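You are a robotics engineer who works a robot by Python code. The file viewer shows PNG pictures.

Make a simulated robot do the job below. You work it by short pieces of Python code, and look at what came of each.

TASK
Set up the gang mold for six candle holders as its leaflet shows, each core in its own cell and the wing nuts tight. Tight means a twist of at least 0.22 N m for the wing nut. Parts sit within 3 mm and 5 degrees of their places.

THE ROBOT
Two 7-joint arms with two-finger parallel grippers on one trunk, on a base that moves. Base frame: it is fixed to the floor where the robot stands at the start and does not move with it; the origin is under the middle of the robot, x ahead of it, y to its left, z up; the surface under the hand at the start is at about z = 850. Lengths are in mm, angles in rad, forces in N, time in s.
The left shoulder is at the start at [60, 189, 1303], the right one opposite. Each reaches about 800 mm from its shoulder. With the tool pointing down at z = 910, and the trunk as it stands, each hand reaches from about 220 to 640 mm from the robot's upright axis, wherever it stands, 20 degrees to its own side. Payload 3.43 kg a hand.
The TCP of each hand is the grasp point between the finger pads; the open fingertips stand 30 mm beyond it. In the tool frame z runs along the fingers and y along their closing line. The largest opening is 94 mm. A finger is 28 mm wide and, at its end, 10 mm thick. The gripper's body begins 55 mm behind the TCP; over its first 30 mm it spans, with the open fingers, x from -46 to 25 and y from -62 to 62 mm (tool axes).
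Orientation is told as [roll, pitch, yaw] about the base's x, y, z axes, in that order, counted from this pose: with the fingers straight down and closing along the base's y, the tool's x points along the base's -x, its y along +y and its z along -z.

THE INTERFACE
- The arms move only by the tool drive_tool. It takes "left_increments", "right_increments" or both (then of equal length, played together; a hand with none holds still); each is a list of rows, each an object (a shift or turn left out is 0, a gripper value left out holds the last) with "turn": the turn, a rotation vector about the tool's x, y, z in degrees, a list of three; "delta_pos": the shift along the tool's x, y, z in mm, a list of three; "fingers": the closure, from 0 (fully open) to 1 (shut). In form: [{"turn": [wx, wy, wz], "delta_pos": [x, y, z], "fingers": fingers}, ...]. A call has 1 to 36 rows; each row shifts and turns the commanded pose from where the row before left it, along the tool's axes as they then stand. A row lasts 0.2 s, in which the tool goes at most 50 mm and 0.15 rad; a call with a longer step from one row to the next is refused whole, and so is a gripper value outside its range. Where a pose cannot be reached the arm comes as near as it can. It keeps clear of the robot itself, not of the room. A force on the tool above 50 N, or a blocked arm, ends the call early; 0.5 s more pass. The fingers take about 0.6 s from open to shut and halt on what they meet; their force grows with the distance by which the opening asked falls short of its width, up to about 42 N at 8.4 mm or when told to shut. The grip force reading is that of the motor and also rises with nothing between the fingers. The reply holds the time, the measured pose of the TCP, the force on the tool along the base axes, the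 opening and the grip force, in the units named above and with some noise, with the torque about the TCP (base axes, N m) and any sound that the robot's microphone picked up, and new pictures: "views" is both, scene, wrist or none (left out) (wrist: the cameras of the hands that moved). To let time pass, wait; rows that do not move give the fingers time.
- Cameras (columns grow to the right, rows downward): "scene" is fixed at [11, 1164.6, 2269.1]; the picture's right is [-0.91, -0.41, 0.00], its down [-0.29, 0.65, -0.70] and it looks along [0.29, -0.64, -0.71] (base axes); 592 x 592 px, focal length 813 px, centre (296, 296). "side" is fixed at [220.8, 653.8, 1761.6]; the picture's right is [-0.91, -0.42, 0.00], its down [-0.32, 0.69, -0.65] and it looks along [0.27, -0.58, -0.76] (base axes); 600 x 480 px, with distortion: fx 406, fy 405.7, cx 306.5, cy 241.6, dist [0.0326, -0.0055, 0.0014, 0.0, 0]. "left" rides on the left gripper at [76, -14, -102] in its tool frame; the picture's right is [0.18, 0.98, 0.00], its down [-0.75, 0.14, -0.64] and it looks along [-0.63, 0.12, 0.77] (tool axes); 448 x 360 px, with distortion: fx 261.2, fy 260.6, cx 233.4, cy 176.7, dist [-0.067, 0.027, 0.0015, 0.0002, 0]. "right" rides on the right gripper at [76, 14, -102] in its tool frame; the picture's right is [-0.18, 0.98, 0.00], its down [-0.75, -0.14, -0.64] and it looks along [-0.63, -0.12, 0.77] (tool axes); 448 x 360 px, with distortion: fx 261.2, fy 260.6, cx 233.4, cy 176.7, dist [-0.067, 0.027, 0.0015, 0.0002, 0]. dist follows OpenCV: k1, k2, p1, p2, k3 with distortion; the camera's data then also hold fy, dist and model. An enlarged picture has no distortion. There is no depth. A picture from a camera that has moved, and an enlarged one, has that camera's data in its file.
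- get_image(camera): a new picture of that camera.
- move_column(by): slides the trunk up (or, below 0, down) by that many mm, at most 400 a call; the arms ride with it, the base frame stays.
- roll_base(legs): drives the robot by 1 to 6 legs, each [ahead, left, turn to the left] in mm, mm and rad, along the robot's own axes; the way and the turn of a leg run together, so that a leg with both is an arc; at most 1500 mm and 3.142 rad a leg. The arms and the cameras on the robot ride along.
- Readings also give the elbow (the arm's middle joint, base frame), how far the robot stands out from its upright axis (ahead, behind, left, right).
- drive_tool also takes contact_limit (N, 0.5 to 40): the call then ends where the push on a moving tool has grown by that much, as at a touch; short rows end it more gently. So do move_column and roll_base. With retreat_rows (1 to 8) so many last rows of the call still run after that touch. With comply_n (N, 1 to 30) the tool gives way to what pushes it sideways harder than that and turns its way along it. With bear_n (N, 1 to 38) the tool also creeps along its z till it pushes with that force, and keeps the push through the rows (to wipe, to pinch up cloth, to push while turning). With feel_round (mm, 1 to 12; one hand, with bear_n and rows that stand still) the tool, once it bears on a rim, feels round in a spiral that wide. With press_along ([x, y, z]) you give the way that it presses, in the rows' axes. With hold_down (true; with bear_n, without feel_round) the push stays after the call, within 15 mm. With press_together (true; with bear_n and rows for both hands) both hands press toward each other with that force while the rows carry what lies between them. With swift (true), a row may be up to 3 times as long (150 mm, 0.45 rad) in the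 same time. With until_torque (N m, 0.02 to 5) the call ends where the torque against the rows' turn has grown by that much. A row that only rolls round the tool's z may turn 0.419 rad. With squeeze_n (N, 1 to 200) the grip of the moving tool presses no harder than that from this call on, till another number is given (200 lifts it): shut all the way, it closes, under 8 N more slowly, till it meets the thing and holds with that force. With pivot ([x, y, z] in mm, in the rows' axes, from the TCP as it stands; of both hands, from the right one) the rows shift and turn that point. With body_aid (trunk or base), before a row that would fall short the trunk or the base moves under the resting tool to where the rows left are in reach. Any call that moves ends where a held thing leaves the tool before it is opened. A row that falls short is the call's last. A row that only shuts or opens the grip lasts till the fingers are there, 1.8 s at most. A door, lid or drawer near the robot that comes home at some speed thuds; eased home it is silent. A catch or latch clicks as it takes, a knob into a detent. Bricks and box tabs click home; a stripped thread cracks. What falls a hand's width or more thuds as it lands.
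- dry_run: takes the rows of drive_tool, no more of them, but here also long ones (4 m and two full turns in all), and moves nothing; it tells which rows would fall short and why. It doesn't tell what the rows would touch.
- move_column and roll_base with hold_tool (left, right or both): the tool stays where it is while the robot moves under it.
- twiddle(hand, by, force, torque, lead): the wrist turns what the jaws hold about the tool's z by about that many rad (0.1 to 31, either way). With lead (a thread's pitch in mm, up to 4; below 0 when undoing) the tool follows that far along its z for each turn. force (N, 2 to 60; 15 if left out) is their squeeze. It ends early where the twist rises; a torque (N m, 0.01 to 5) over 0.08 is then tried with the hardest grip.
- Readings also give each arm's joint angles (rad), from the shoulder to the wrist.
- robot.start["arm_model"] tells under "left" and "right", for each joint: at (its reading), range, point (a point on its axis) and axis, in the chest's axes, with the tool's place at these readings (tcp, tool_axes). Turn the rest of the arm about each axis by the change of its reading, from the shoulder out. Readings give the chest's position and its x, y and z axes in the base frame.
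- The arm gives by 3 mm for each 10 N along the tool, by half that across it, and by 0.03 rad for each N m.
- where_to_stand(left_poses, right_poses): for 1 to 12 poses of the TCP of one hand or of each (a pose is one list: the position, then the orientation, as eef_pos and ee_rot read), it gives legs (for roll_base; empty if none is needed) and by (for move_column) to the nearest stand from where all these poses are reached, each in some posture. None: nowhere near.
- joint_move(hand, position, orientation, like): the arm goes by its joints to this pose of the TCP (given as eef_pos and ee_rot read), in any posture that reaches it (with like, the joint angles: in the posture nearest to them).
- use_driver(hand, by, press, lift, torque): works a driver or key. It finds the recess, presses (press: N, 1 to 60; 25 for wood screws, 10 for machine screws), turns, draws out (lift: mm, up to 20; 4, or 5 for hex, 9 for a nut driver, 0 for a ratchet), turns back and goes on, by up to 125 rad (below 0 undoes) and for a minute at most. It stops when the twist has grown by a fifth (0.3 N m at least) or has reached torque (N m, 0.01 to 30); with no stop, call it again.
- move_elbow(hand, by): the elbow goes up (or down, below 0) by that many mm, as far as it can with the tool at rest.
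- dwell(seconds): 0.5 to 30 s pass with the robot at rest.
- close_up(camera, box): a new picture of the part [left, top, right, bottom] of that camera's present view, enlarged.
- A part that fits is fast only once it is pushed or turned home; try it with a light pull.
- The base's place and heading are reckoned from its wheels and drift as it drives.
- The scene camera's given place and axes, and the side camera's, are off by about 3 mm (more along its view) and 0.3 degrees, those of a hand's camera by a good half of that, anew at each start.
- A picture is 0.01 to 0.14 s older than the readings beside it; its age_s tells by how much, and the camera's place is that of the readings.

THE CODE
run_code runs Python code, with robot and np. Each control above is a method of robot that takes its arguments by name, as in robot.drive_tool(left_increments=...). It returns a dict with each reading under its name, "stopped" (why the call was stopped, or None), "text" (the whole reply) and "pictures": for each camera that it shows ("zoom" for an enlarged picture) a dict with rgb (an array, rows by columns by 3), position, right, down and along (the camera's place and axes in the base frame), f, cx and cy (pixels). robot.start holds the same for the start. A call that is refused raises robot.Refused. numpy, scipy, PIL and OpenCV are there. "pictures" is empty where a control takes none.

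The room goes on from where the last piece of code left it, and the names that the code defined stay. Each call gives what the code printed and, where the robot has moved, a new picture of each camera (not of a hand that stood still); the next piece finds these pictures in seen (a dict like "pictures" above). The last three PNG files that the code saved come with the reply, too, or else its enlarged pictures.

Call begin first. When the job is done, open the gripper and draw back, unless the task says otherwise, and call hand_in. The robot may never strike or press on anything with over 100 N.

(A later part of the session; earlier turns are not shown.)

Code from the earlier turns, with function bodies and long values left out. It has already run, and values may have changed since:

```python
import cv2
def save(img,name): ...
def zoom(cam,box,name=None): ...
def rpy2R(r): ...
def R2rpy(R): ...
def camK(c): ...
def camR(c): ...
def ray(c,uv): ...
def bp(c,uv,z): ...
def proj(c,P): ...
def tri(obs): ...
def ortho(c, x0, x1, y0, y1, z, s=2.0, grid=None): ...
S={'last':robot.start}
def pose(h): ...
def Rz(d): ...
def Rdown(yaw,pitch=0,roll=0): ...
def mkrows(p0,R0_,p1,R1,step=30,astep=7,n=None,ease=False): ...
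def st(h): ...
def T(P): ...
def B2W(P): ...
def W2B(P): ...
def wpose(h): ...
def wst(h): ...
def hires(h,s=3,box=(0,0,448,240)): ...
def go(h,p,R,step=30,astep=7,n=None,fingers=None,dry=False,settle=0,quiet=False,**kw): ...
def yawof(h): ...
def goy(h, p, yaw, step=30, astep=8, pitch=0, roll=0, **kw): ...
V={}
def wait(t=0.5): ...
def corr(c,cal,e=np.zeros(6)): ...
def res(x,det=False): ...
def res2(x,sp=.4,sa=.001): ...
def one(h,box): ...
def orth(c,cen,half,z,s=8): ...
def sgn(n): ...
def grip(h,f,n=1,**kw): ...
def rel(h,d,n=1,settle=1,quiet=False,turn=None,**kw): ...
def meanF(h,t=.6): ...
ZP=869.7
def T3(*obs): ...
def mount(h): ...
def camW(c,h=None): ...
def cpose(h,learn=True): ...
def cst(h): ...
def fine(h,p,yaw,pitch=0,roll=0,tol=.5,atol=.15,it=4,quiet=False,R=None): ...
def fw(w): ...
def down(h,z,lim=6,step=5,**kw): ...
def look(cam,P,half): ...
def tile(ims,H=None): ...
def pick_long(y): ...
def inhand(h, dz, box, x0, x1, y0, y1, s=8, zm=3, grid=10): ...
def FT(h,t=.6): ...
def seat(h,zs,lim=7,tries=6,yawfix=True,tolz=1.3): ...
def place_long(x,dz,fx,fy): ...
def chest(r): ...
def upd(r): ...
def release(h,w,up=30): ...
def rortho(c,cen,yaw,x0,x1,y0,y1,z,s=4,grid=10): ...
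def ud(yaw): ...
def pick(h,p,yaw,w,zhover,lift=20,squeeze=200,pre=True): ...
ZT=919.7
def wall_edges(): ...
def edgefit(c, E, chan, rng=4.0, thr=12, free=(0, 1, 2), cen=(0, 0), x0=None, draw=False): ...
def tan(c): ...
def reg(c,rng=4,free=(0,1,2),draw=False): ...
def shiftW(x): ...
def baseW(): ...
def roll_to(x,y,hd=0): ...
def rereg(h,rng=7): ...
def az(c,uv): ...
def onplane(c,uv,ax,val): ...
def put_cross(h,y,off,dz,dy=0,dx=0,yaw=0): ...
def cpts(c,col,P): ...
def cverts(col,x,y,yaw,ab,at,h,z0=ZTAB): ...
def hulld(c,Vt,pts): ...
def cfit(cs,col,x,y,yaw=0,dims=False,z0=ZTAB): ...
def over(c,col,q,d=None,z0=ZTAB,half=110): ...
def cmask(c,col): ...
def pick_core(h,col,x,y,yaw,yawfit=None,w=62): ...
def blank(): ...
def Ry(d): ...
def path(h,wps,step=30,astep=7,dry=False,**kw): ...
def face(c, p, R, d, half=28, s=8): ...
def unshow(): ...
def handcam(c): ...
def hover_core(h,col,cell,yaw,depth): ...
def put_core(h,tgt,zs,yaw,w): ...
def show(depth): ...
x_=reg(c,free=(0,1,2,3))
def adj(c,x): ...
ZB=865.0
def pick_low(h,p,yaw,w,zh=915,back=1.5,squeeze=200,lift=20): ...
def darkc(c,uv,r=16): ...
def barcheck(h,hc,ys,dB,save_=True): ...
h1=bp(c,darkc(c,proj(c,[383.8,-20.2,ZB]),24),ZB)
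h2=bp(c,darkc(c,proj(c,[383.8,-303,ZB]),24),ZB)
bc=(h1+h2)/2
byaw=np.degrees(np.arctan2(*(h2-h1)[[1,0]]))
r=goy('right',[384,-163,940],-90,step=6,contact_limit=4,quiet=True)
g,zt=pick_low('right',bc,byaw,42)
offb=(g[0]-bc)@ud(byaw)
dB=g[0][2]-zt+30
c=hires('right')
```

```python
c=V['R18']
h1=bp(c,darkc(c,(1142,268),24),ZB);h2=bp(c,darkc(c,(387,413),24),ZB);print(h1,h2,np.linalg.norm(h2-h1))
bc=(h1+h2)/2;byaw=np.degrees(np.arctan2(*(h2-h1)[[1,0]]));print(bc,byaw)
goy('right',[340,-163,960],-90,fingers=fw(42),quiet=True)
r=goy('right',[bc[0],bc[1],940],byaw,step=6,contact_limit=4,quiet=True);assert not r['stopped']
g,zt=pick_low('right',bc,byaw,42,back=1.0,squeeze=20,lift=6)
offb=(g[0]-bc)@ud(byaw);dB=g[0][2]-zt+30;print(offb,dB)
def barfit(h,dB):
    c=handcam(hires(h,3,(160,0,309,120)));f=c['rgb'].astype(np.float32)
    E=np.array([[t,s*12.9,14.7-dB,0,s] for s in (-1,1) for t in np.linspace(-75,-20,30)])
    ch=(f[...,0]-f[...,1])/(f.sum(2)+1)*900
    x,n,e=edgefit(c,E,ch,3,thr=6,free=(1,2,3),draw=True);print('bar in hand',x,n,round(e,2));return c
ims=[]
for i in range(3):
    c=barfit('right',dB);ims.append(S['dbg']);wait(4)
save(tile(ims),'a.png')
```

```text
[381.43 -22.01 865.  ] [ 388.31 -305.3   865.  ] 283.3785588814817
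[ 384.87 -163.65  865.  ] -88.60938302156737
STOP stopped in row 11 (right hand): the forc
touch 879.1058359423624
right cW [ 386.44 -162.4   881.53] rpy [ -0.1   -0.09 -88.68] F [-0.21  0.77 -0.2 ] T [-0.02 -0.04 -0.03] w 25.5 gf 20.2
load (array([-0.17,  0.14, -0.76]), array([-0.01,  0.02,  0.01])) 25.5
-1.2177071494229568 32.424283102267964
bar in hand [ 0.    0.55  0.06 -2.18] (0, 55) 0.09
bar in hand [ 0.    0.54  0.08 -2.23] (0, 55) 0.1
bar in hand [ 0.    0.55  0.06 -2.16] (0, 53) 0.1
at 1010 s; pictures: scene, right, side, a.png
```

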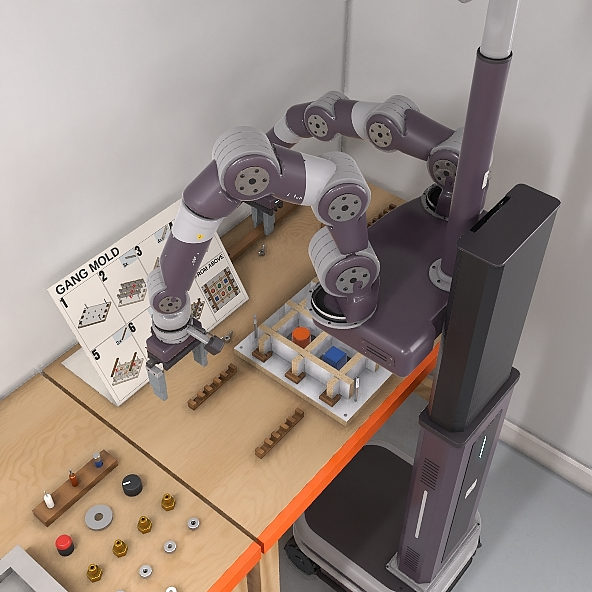

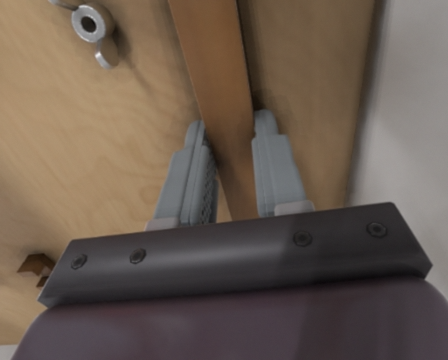

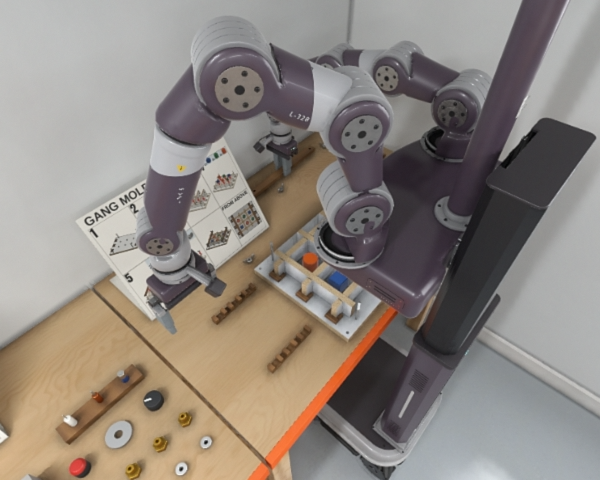

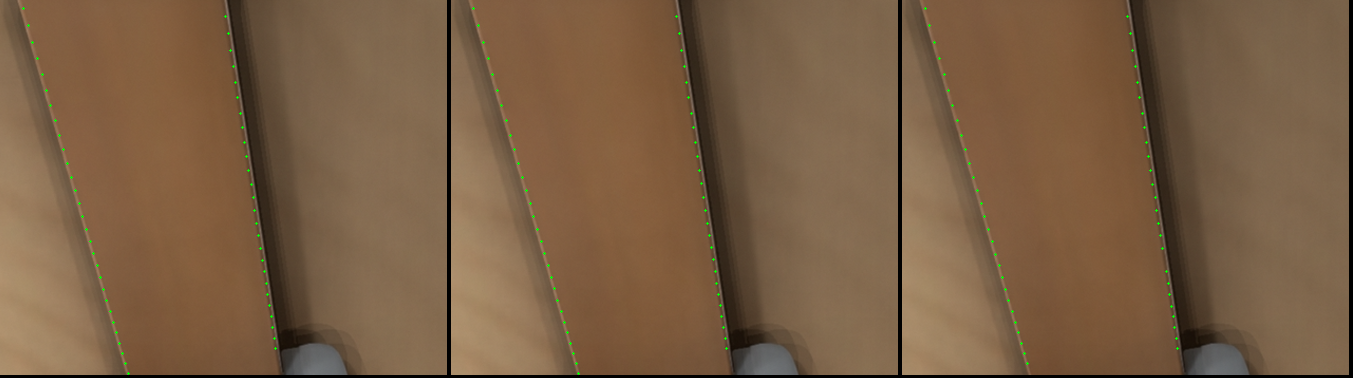

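```python
def slow(h,p,yaw,step=6,astep=3):
    return goy(h,p,yaw,step=step,astep=astep,quiet=True)
p,_=wpose('right')
slow('right',[p[0],p[1],915],byaw,3);barfit('right',dB)
slow('right',[370,-163,960],byaw,4);barfit('right',dB)
slow('right',[290,-163,1015],-90);barfit('right',dB)
slow('right',[230,-150,1015],0);barfit('right',dB);wst('right');blank()
```

```text
bar in hand [ 0.    0.82  0.21 -1.2 ] (0, 54) 0.01
bar in hand [ 0.    0.93  0.33 -0.72] (0, 54) 0.02
bar in hand [ 0.    0.91  0.22 -0.55] (0, 54) 0.0
bar in hand [ 0.    0.92  0.21 -0.32] (0, 54) 0.01
right t 1025.0 W [ 230.38 -147.95 1012.8 ] rpy [-0.29  0.06 -0.61] F [ 0.14  0.25 -1.  ] T [ 0.01 -0.01 -0.01] w 25.5 gf 20.3 stop None
at 1025 s; pictures: scene, right, side, z.png
```

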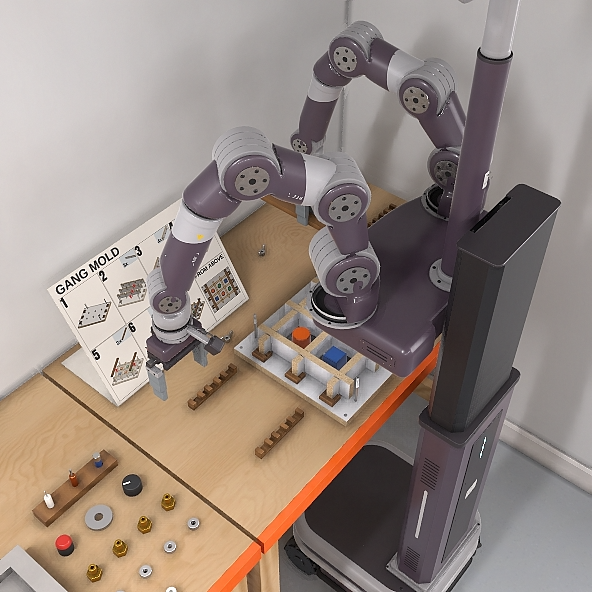

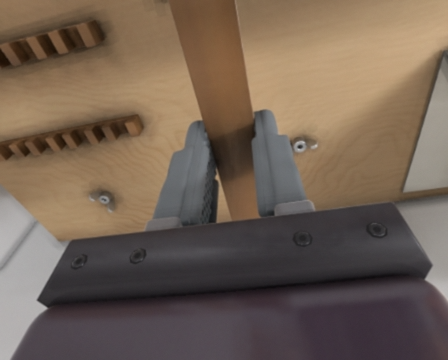

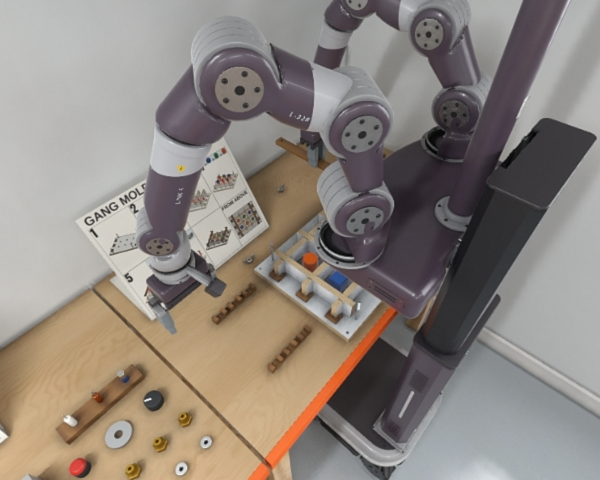

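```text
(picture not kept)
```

```python
roll_to(-372,2);barfit('right',dB)
goy('left',[-20,120,1090],0,quiet=True);wait();c=hires('left',2);x_=reg(c,7);shiftW(x_*[.8,.8,1,0])
goy('left',[0,400,1115],-90,fingers=fw(5),quiet=True)
slow('right',[offb,143,1015],0,step=10)
down('right',947+dB+6);fine('right',[offb+.8,142.8,947+dB+4],-.2,atol=.2)
goy('left',[0,300,1115],-90,step=20,quiet=True);wait()
c=hires('left',3,(0,0,448,240));V['t']=c
def plate_edges():
    E=[]
    for s in (-1,1):
        for t in np.linspace(-150,150,60): E.append([t,s*198.8,ZP,0,s])
        for t in np.linspace(-190,190,76): E.append([s*158.8,t,ZP,s,0])
    return np.array(E)
def regplate(c,free=(0,1,2),draw=False):
    f=c['rgb'].astype(np.float32);x,n,e=edgefit(c,plate_edges(),(f[...,2]-f[...,0])+.3*f[...,2],4,free=free,draw=draw);print('regplate',x,n,round(e,2));return x
regplate(c,draw=True);regplate(c,(0,1,2,3));save(S['dbg'][:660],'a.png')
```

```text
base [-369.29    2.66   -0.73] None
bar in hand [ 0.    1.02  0.62 -0.26] (0, 54) 0.15
reg [0.75 1.84 0.07 0.  ] (87, 132) 0.3
right cW [ -0.05 142.31 983.57] rpy [ 0.1   0.09 -0.29] F [ 0.32 -0.02 -1.4 ] T [-0.01  0.02 -0.04] w 25.5 gf 20.2
regplate [-0.43  0.68 -0.02  0.  ] (51, 48) 0.11
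regplate [-0.25  1.11 -0.02  0.83] (51, 49) 0.06
at 1045 s; pictures: scene, right, left, side, a.png
```

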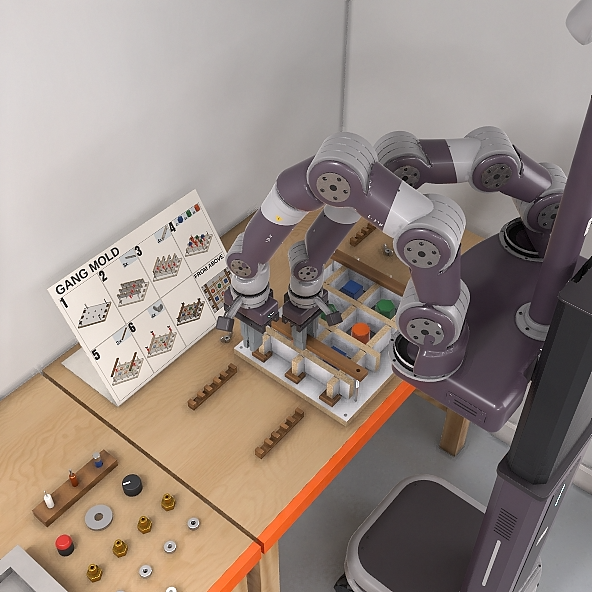

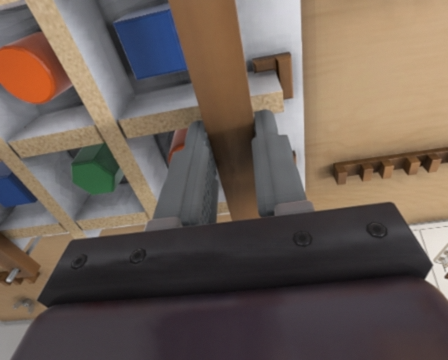

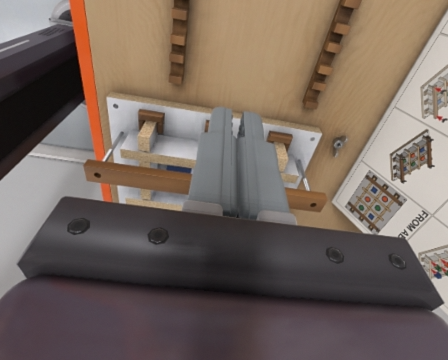

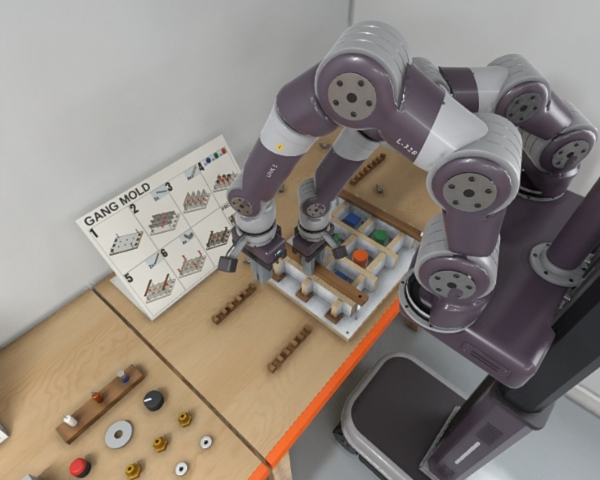

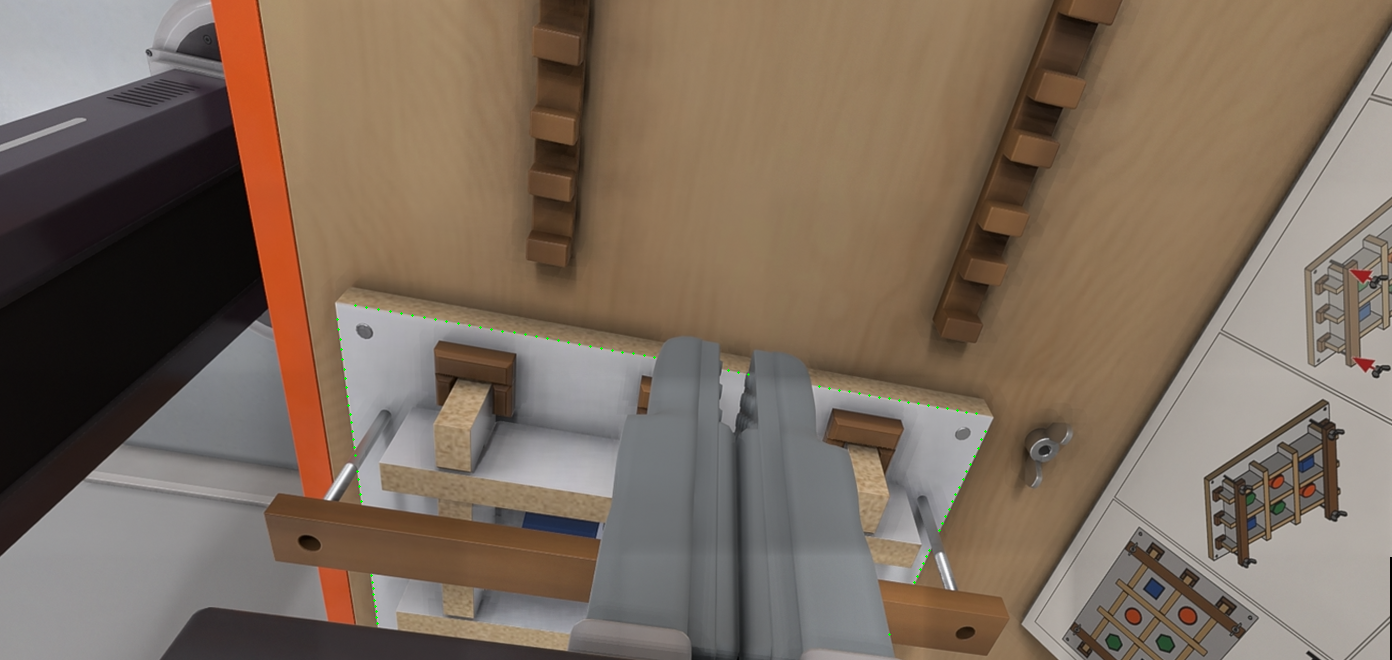

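```python
reg0=reg
reg=lambda c,free=(0,1,2,3): regplate(c,free)
o=barcheck('right','left',143.6,dB)
reg=reg0
```

```text
regplate [-0.16  1.1  -0.01  0.79] (51, 49) 0.08
hole - stud [ 0.32 -4.12  2.23 -3.76] mean [ 1.27 -3.94] yaw 0.07297204393959815
at 1046 s; pictures: scene, side, a.png
```

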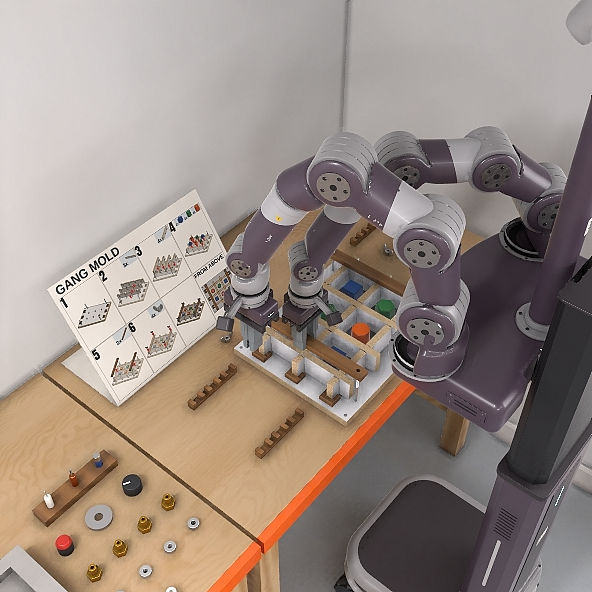

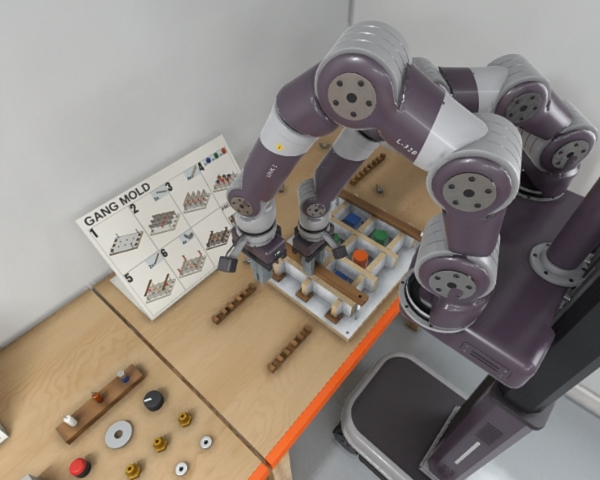

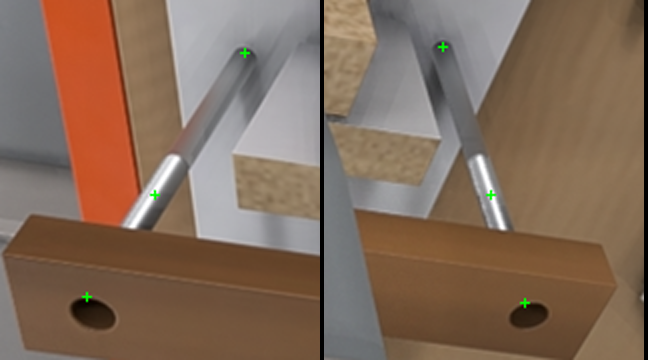

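```python
def barcheck2(h,hc,ys,dB):
    wait();c=hires(hc,3,(40,80,400,240));x=regplate(c,(0,1,2,3));c=adj(c,x)
    p,R=cpose(h);zt=p[2]-dB+14.7
    uv=[darkc(c,proj(c,[sx*141.3,ys,zt]),22) for sx in (-1,1)]
    P=bp(c,np.array(uv),zt);k=282.8/np.linalg.norm(P[1]-P[0]);P=c['position']+(P-c['position'])*k
    out=P[:,:2]-[[-141.4,ys],[141.4,ys]];print('z',P[0,2],zt,'hole - stud',out.ravel(),'yaw',np.degrees((out[1,1]-out[0,1])/282.8));return out
o=barcheck2('right','left',143.6,dB)
c=hires('right',2,(0,0,448,220));x_=reg(c,free=(0,1,2,3));print('right hand in mold frame',(c['ctool'][0]-[x_[0],x_[1],x_[3]])@Rz(x_[2]),np.degrees(R2rpy(c['ctool'][1]))[2]-x_[2]);barfit('right',dB)
m=o.mean(0);rel('right',[-m[0],-m[1]*.8,-1.5],settle=2,quiet=True);cst('right')
o=barcheck2('right','left',143.6,dB);blank()
```

```text
regplate [-0.26  1.   -0.    0.75] (51, 48) 0.09
z 967.650977188391 966.161315834419 hole - stud [ 1.23 -2.74  1.23 -2.37] yaw 0.07434884972302075
reg [-1.59  1.31 -0.14 -0.38] (37, 77) 0.09
right hand in mold frame [  1.24 141.03 984.26] -0.1569035358137986
bar in hand [0.   1.07 0.19 0.82] (0, 54) 0.1
right cW [  0.14 143.82 983.25] rpy [ 0.11  0.1  -0.14] F [-0.42  0.41 -0.9 ] T [-0.01 -0.    0.  ] w 25.5 gf 20.2
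regplate [-0.24  1.02 -0.    0.75] (50, 48) 0.09
z 966.0271532374845 965.6406927491109 hole - stud [ 0.28 -0.55  0.28 -0.24] yaw 0.06301388051042704
at 1047 s; pictures: scene, side, z.png
```

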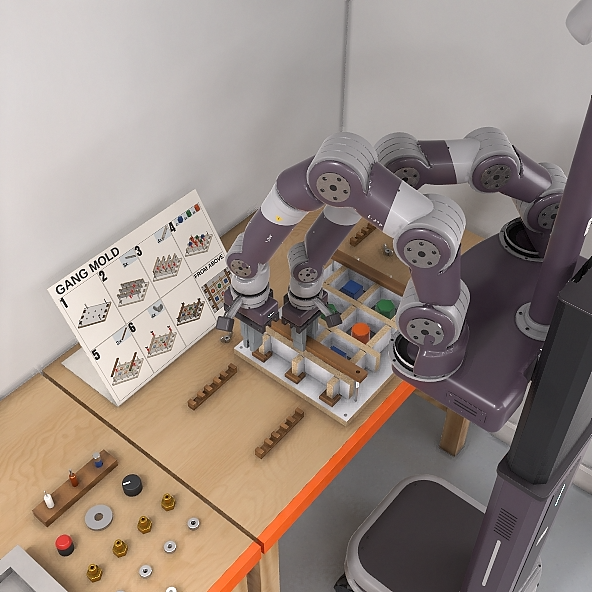

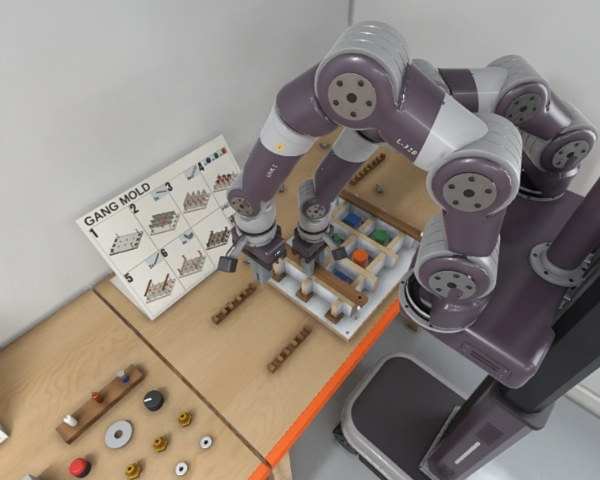

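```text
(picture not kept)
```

```python
zs=ZT+dB;F0,T0=FT('right')
r=down('right',zs-3,lim=4,step=1);cst('right');F,Tq=FT('right');print(F-F0,Tq-T0,zs)
z=look('left',[-141,143,935],30);z2=look('left',[141,143,935],30);save(tile([z['rgb'],z2['rgb']]),'a.png')
```

```text
right cW [  0.45 143.33 949.12] rpy [ 0.28  0.09 -0.17] F [0.48 0.13 1.8 ] T [-0.    0.09  0.02] w 25.5 gf 20.2
[ 0.3  -0.13  1.89] [-0.04  0.01 -0.01] 952.124283102268
at 1057 s; pictures: scene, right, side, a.png
```

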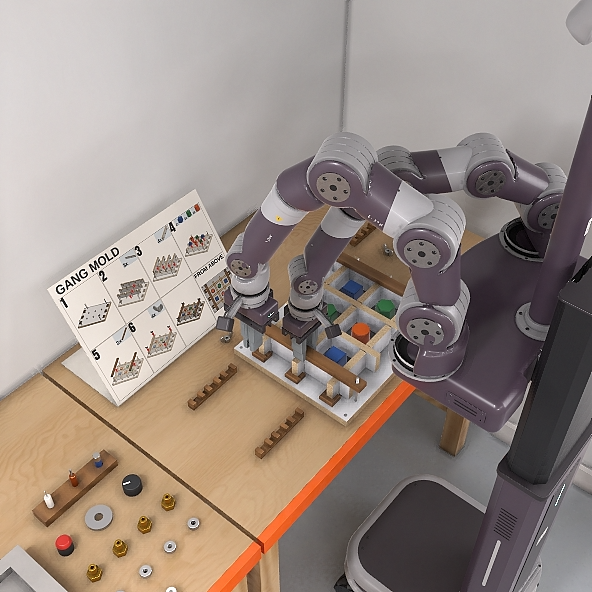

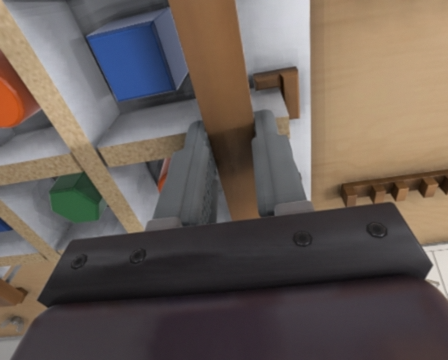

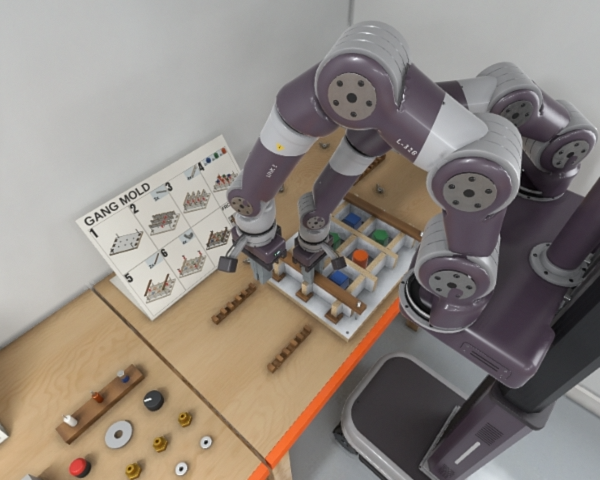

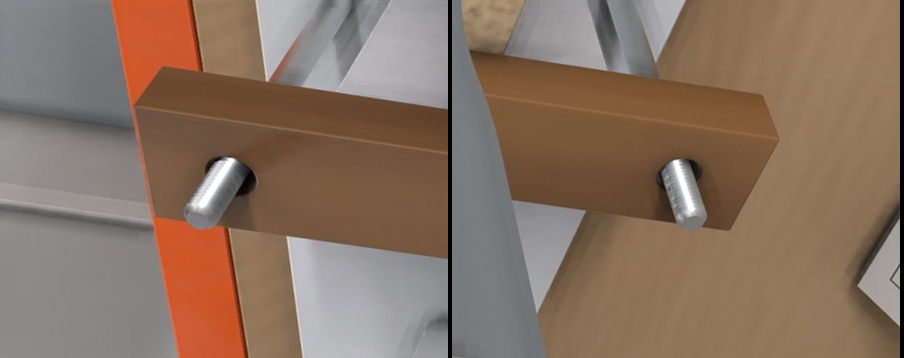

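```python
goy('left',[-40,400,1115],-40,fingers=0,quiet=True)
rel('right',[0,0,1],quiet=True);release('right',40,up=50)
goy('right',[20,-100,1040],0,fingers=0,quiet=True)
goy('right',[60,-305,960],0,quiet=True);wait();n1=look('right',[75,-305,862],40)
goy('right',[75,-260,930],-90,quiet=True);wait();n2=look('right',[75,-305,862],40)
n3=look('scene',[188,191,862],12)
save(tile([n1['rgb'],n2['rgb'],cv2.resize(n3['rgb'],(358,358))]),'a.png')
```

```text
right t 1064.1 W [   0.25  144.83 1000.7 ] rpy [ 0.06  0.23 -0.11] F [ 0.66 -0.13  0.7 ] T [ 0.01  0.03 -0.02] w 40.3 gf 0.2 stop None
at 1073 s; pictures: scene, right, left, side, a.png
```

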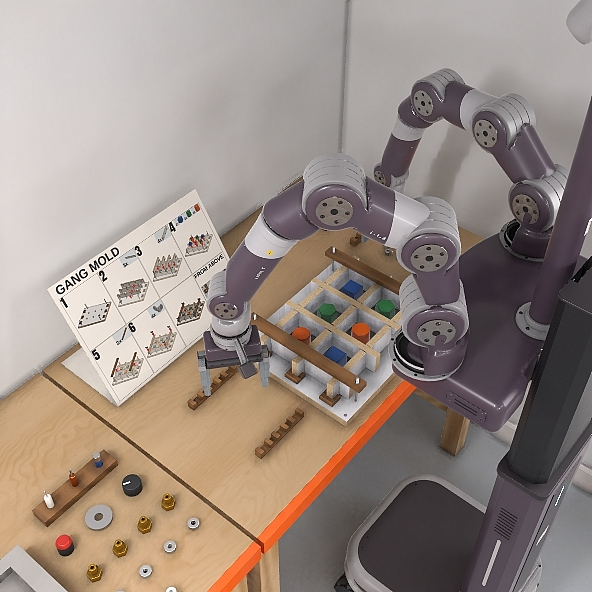

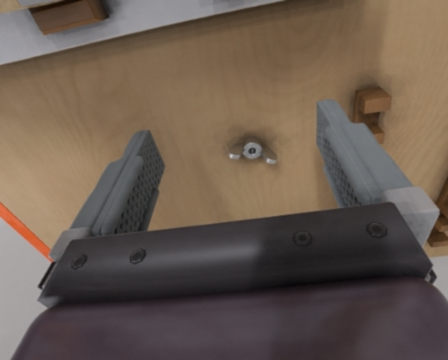

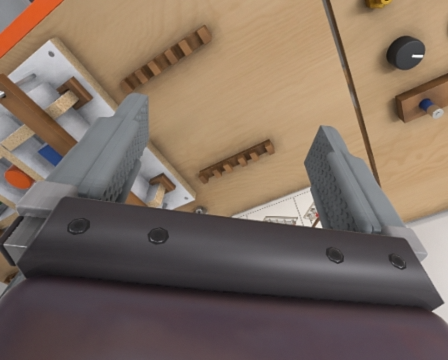

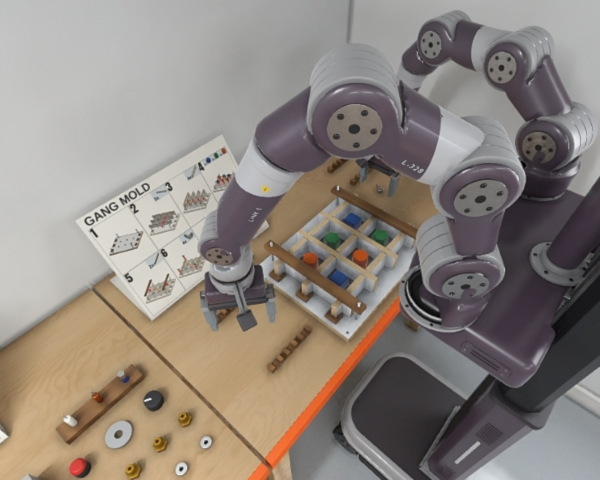

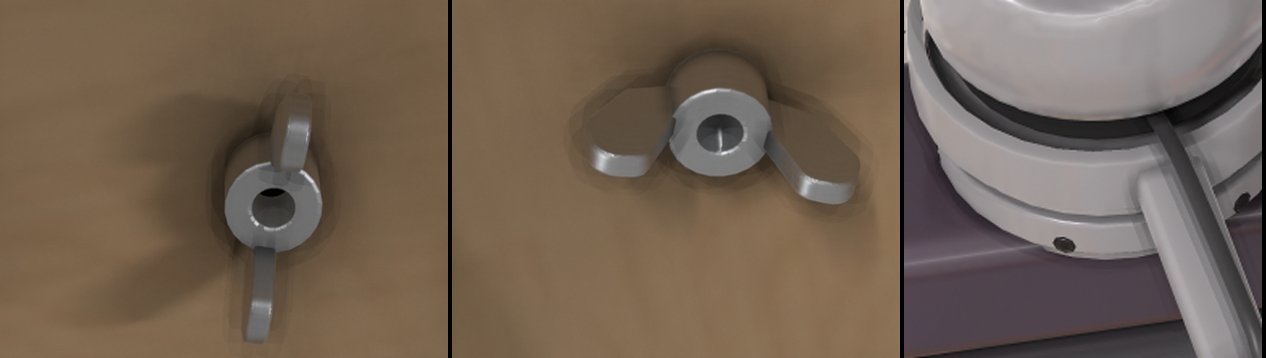

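```python
print('hub',T3((n1,(273,207)),(n2,(268,133))))
print('wing a',T3((n1,(297,137)),(n2,(170,168))),'wing b',T3((n1,(259,325)),(n2,(372,194))))
ZH=861.5
save(tile([ortho(n1,50,100,-330,-280,ZH,8,5),ortho(n2,50,100,-330,-280,ZH,8,5),ortho(n1,50,100,-330,-280,870,8,5)]),'a.png')
```

```text
hub (array([  81.99, -298.78,  860.06]), np.float64(3.8))
wing a (array([  67.73, -293.86,  870.92]), np.float64(10.7)) wing b (array([  95.26, -303.29,  871.96]), np.float64(3.7))
at 1073 s; pictures: a.png
```

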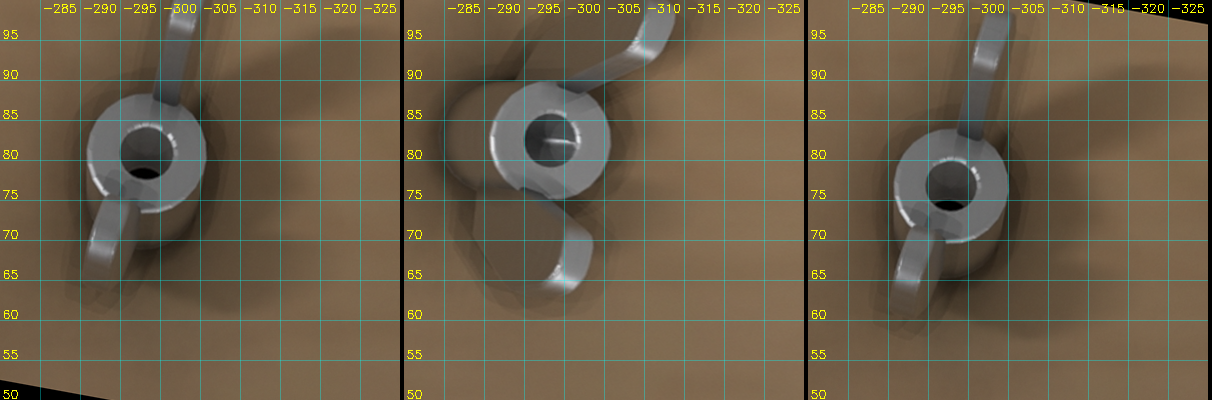

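```python
g,zt=pick_low('right',[81.5,-298.3],-18,34,back=1.0,squeeze=20,lift=15)
dN=g[0][2]-zt+30;print(dN)
c=look('right',g[0]+[0,0,15-20],38);hc=handcam({**c,'ctool':c['ctool']})
save(tile([c['rgb'],ortho(hc,-22,22,-22,22,11.2-dN,8,5)]),'a.png')
```

```text
STOP stopped in row 11 (right hand): the forc
touch 879.3483031954862
right cW [  82.63 -297.52  881.6 ] rpy [  0.07   0.3  -18.15] F [ 0.87  0.23 -0.7 ] T [ 0.   -0.01  0.  ] w 13.9 gf 20.7
load (array([ 0.02, -0.06, -0.3 ]), array([-0.01,  0.02, -0.  ])) 13.9
32.24666367884322
at 1088 s; pictures: scene, right, side, a.png
```

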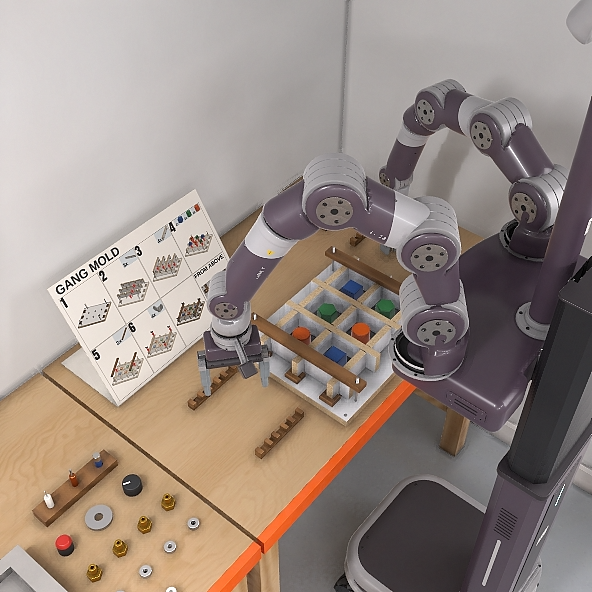

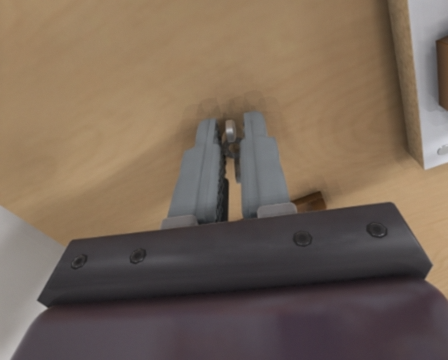

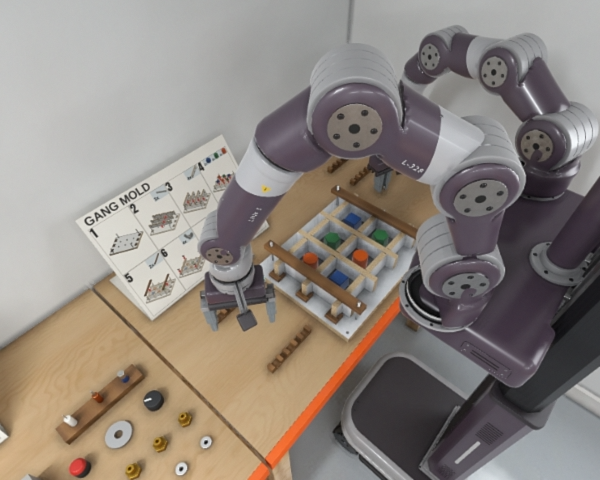

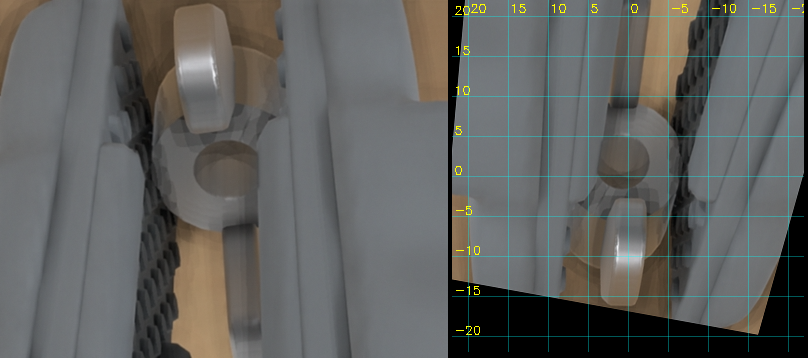

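```python
slow('right',[70,-290,1010],0,step=10)
roll_to(-440,2)
slow('right',[-141,-160,1020],60,step=10,astep=5)
slow('right',[-141.3,-143.6,1010],165,step=10,astep=6)
goy('right',[-141.3,-143.6,970],-155,dry=True,astep=10)
fine('right',[-141.3,-143.6,1003],165,it=2);wait()
c=hires('right',3,(0,0,448,200));V['t']=c;save(c['rgb'],'a.png')
```

```text
base [-439.38    1.32   -0.85] None
every row is in reach
right cW [-141.31 -143.4  1002.98] rpy [ -0.    -0.05 165.13] F [ 0.22 -0.04 -0.9 ] T [-0.03  0.02  0.03] w 13.9 gf 20.3
at 1103 s; pictures: scene, right, left, side, a.png
```

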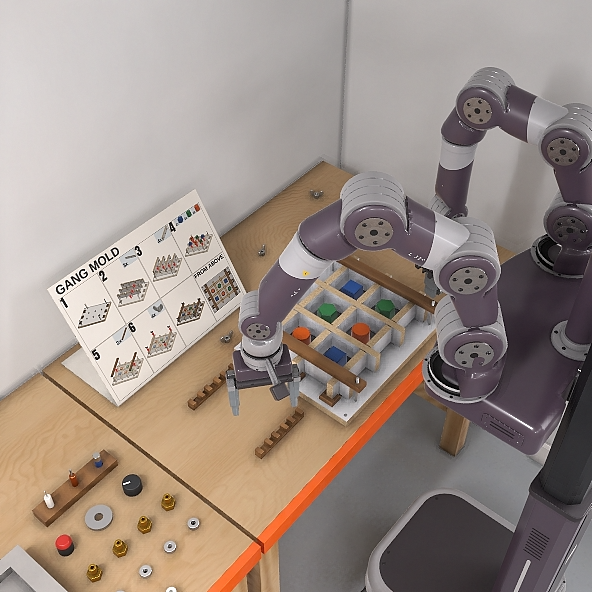

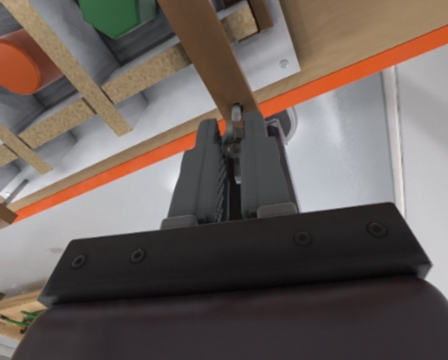

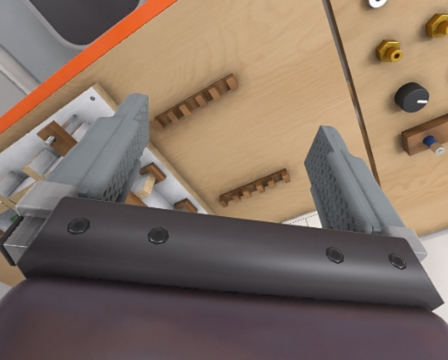

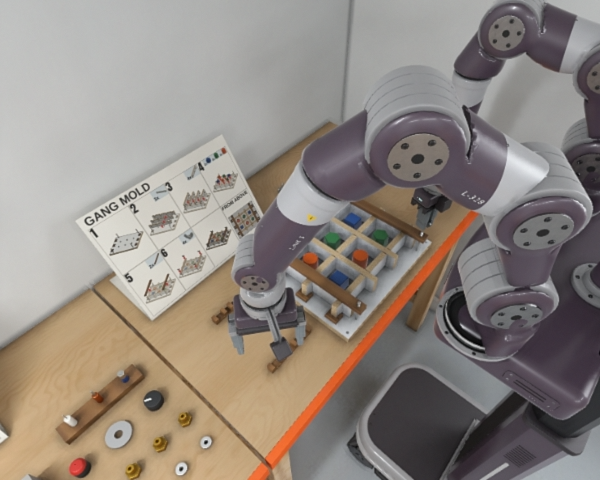

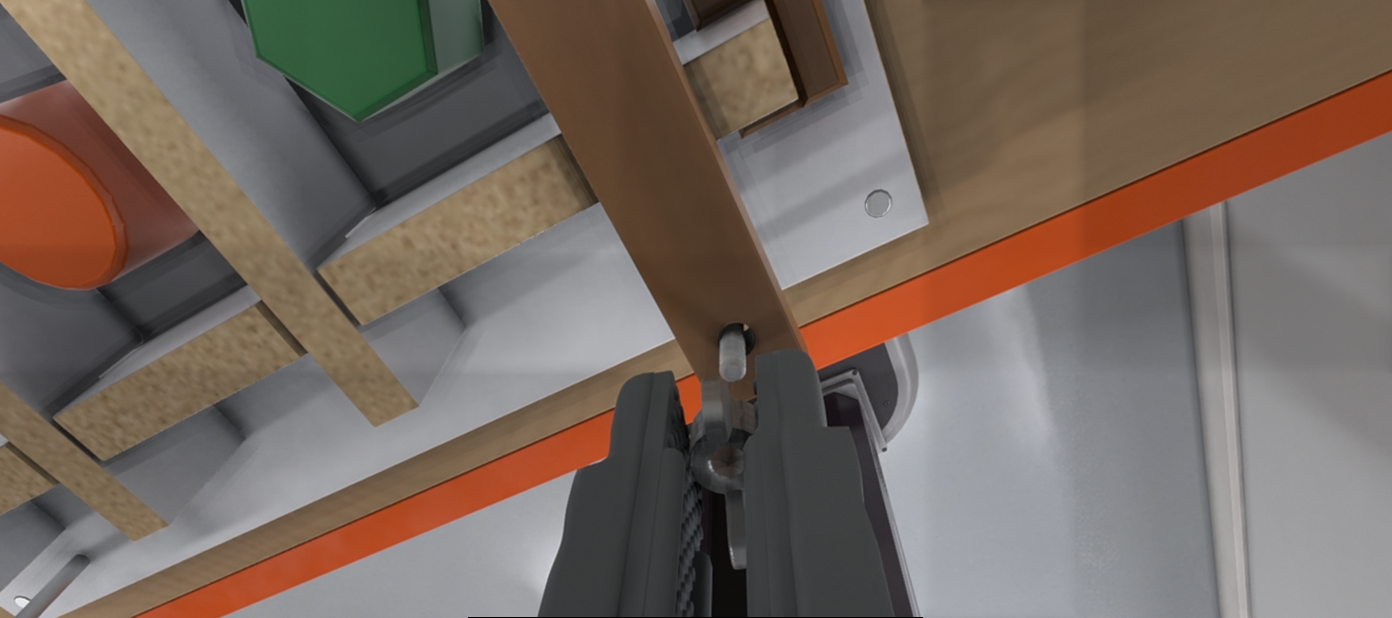

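```python
c=V['t'];x_=regplate(c);reg(c)
tip=bp(c,[733,370],946.8);print('tip',tip)
NOFF={'right':np.array([1.0,.8,0])}
tg=tip-Rz(165)@NOFF['right'];dN=31.3
p,R=cpose('right');rel('right',[tg[0]-p[0],tg[1]-p[1],946.8+dN+4-p[2]],n=5,quiet=True,contact_limit=3)
fine('right',[tg[0],tg[1],946.8+dN+4],165,it=2,tol=.4,atol=.3)
c=look('right',tip+[0,0,4],38);z=look('scene',tip+[0,0,8],14);z2=look('side',tip+[0,0,8],14)
save(tile([c['rgb'],cv2.resize(z['rgb'],(400,400)),cv2.resize(z2['rgb'],(500,400))]),'a.png')
```

```text
regplate [-2.   -0.72  0.07  0.  ] (66, 10) 0.0
reg [-1.42 -1.59  0.07  0.  ] (39, 21) 0.0
tip [-142.83 -144.81  946.8 ]
right cW [-143.72 -143.81  982.37] rpy [ -0.01  -0.04 165.11] F [-0.27  0.24 -0.1 ] T [-0.03  0.04  0.02] w 13.9 gf 20.1
at 1106 s; pictures: scene, right, side, a.png
```

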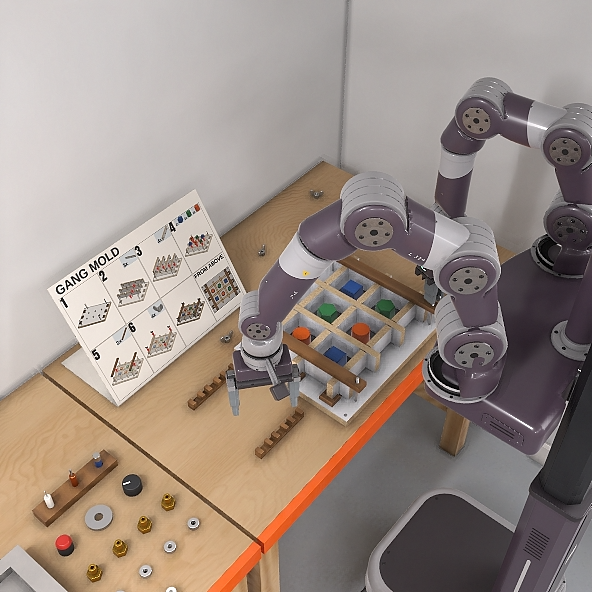

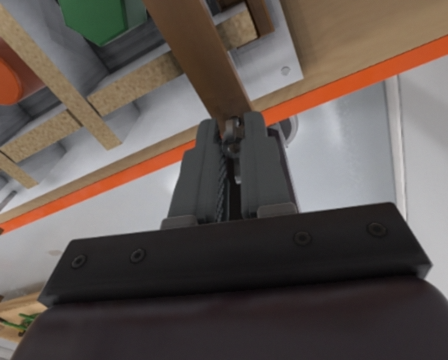

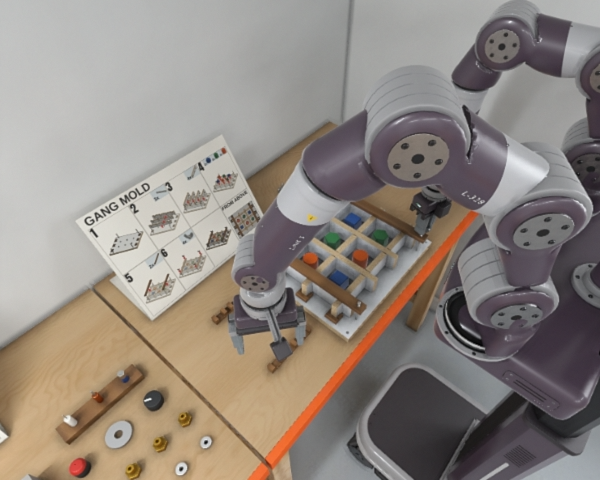

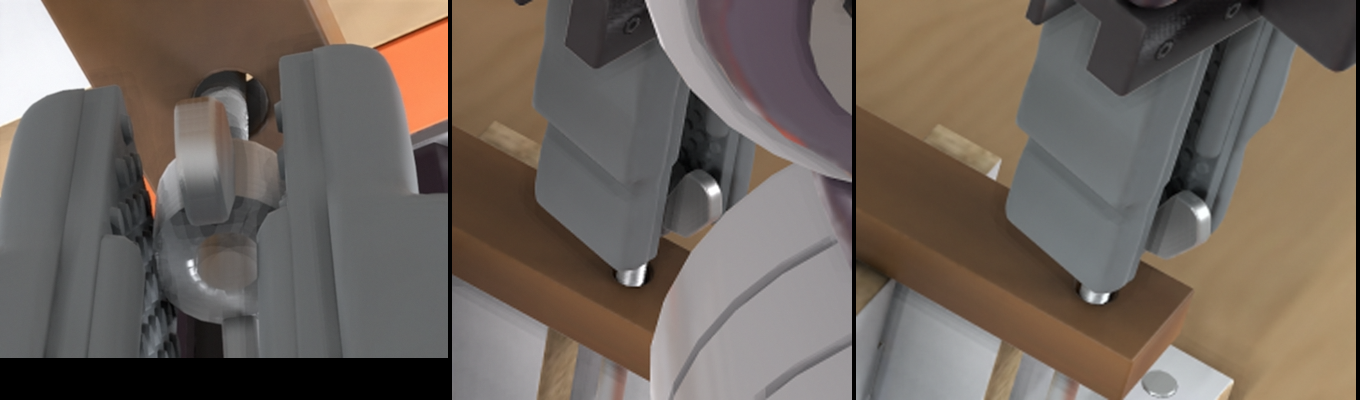

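```python
def locate(h,box=(0,0,448,120),verbose=False):
    # pose of the tool in the mold's frame, from wall tops and plate edges in one picture
    c=hires(h,2,box);f=c['rgb'].astype(np.float32)
    E=wall_edges();E=E[~((np.abs(E[:,1])>128))]
    x,n,e=edgefit(c,E,tan(c),4,free=(0,1,2))
    x2,n2,e2=edgefit(c,plate_edges(),(f[...,2]-f[...,0])+.3*f[...,2],4,free=(0,1,2))
    p,R=c['ctool'];out=[]
    for xx,nn in ((x,n),(x2,n2)):
        if xx is not None and min(nn)>=5: out.append((p-[xx[0],xx[1],0])@Rz(xx[2]))
    if verbose: print('locate',p,np.array(out),n,n2)
    return np.mean(out,0) if out else None,c
# the same measure on the earlier picture, so that its bias drops out
def moldpt(c,P):
    f=c['rgb'].astype(np.float32);E=wall_edges();E=E[~((np.abs(E[:,1])>128))]
    x,n,e=edgefit(c,E,tan(c),4,free=(0,1,2));x2,n2,e2=edgefit(c,plate_edges(),(f[...,2]-f[...,0])+.3*f[...,2],4,free=(0,1,2))
    return np.array([(P-[xx[0],xx[1],0])@Rz(xx[2]) for xx in (x,x2) if xx is not None])
print(moldpt(V['t'],tip))
pm,c=locate('right',verbose=True)
zc=look('right',tip+[0,0,4],38);print('stud foot',bp(zc,[226,103],934.4),'hub',zc['ctool'][0]+Rz(165)@NOFF['right']);blank()
```

```text
[[-141.58 -143.05  946.8 ]
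 [-141.01 -143.91  946.8 ]]
locate [-143.71 -143.82  982.37] [[-141.03 -142.87  982.37]
 [-140.55 -143.9   982.37]] (18, 18) (8, 10)
stud foot [-142.88 -144.98  934.4 ] hub [-144.89 -144.33  982.37]
at 1106 s; pictures: z.png
```

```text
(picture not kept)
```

```python
rel('right',[1.1,0,0],settle=2,quiet=True);F0,T0=FT('right')
r=rel('right',[0,0,-12],n=24,contact_limit=3,quiet=True);print(r['stopped']);cst('right');F,Tq=FT('right');print(F-F0,Tq-T0)
c=look('right',tip+[0,0,4],38);z2=look('side',tip+[0,0,8],14)
save(tile([c['rgb'],cv2.resize(z2['rgb'],(500,400))]),'a.png')
```

```text
None
right cW [-141.43 -144.5   969.52] rpy [ -0.01  -0.   165.03] F [ 0.02  0.32 -1.4 ] T [-0.02  0.03 -0.03] w 13.9 gf 20.0
[-0.05  0.8  -0.23] [ 0.   -0.03  0.02]
at 1114 s; pictures: scene, right, side, a.png
```

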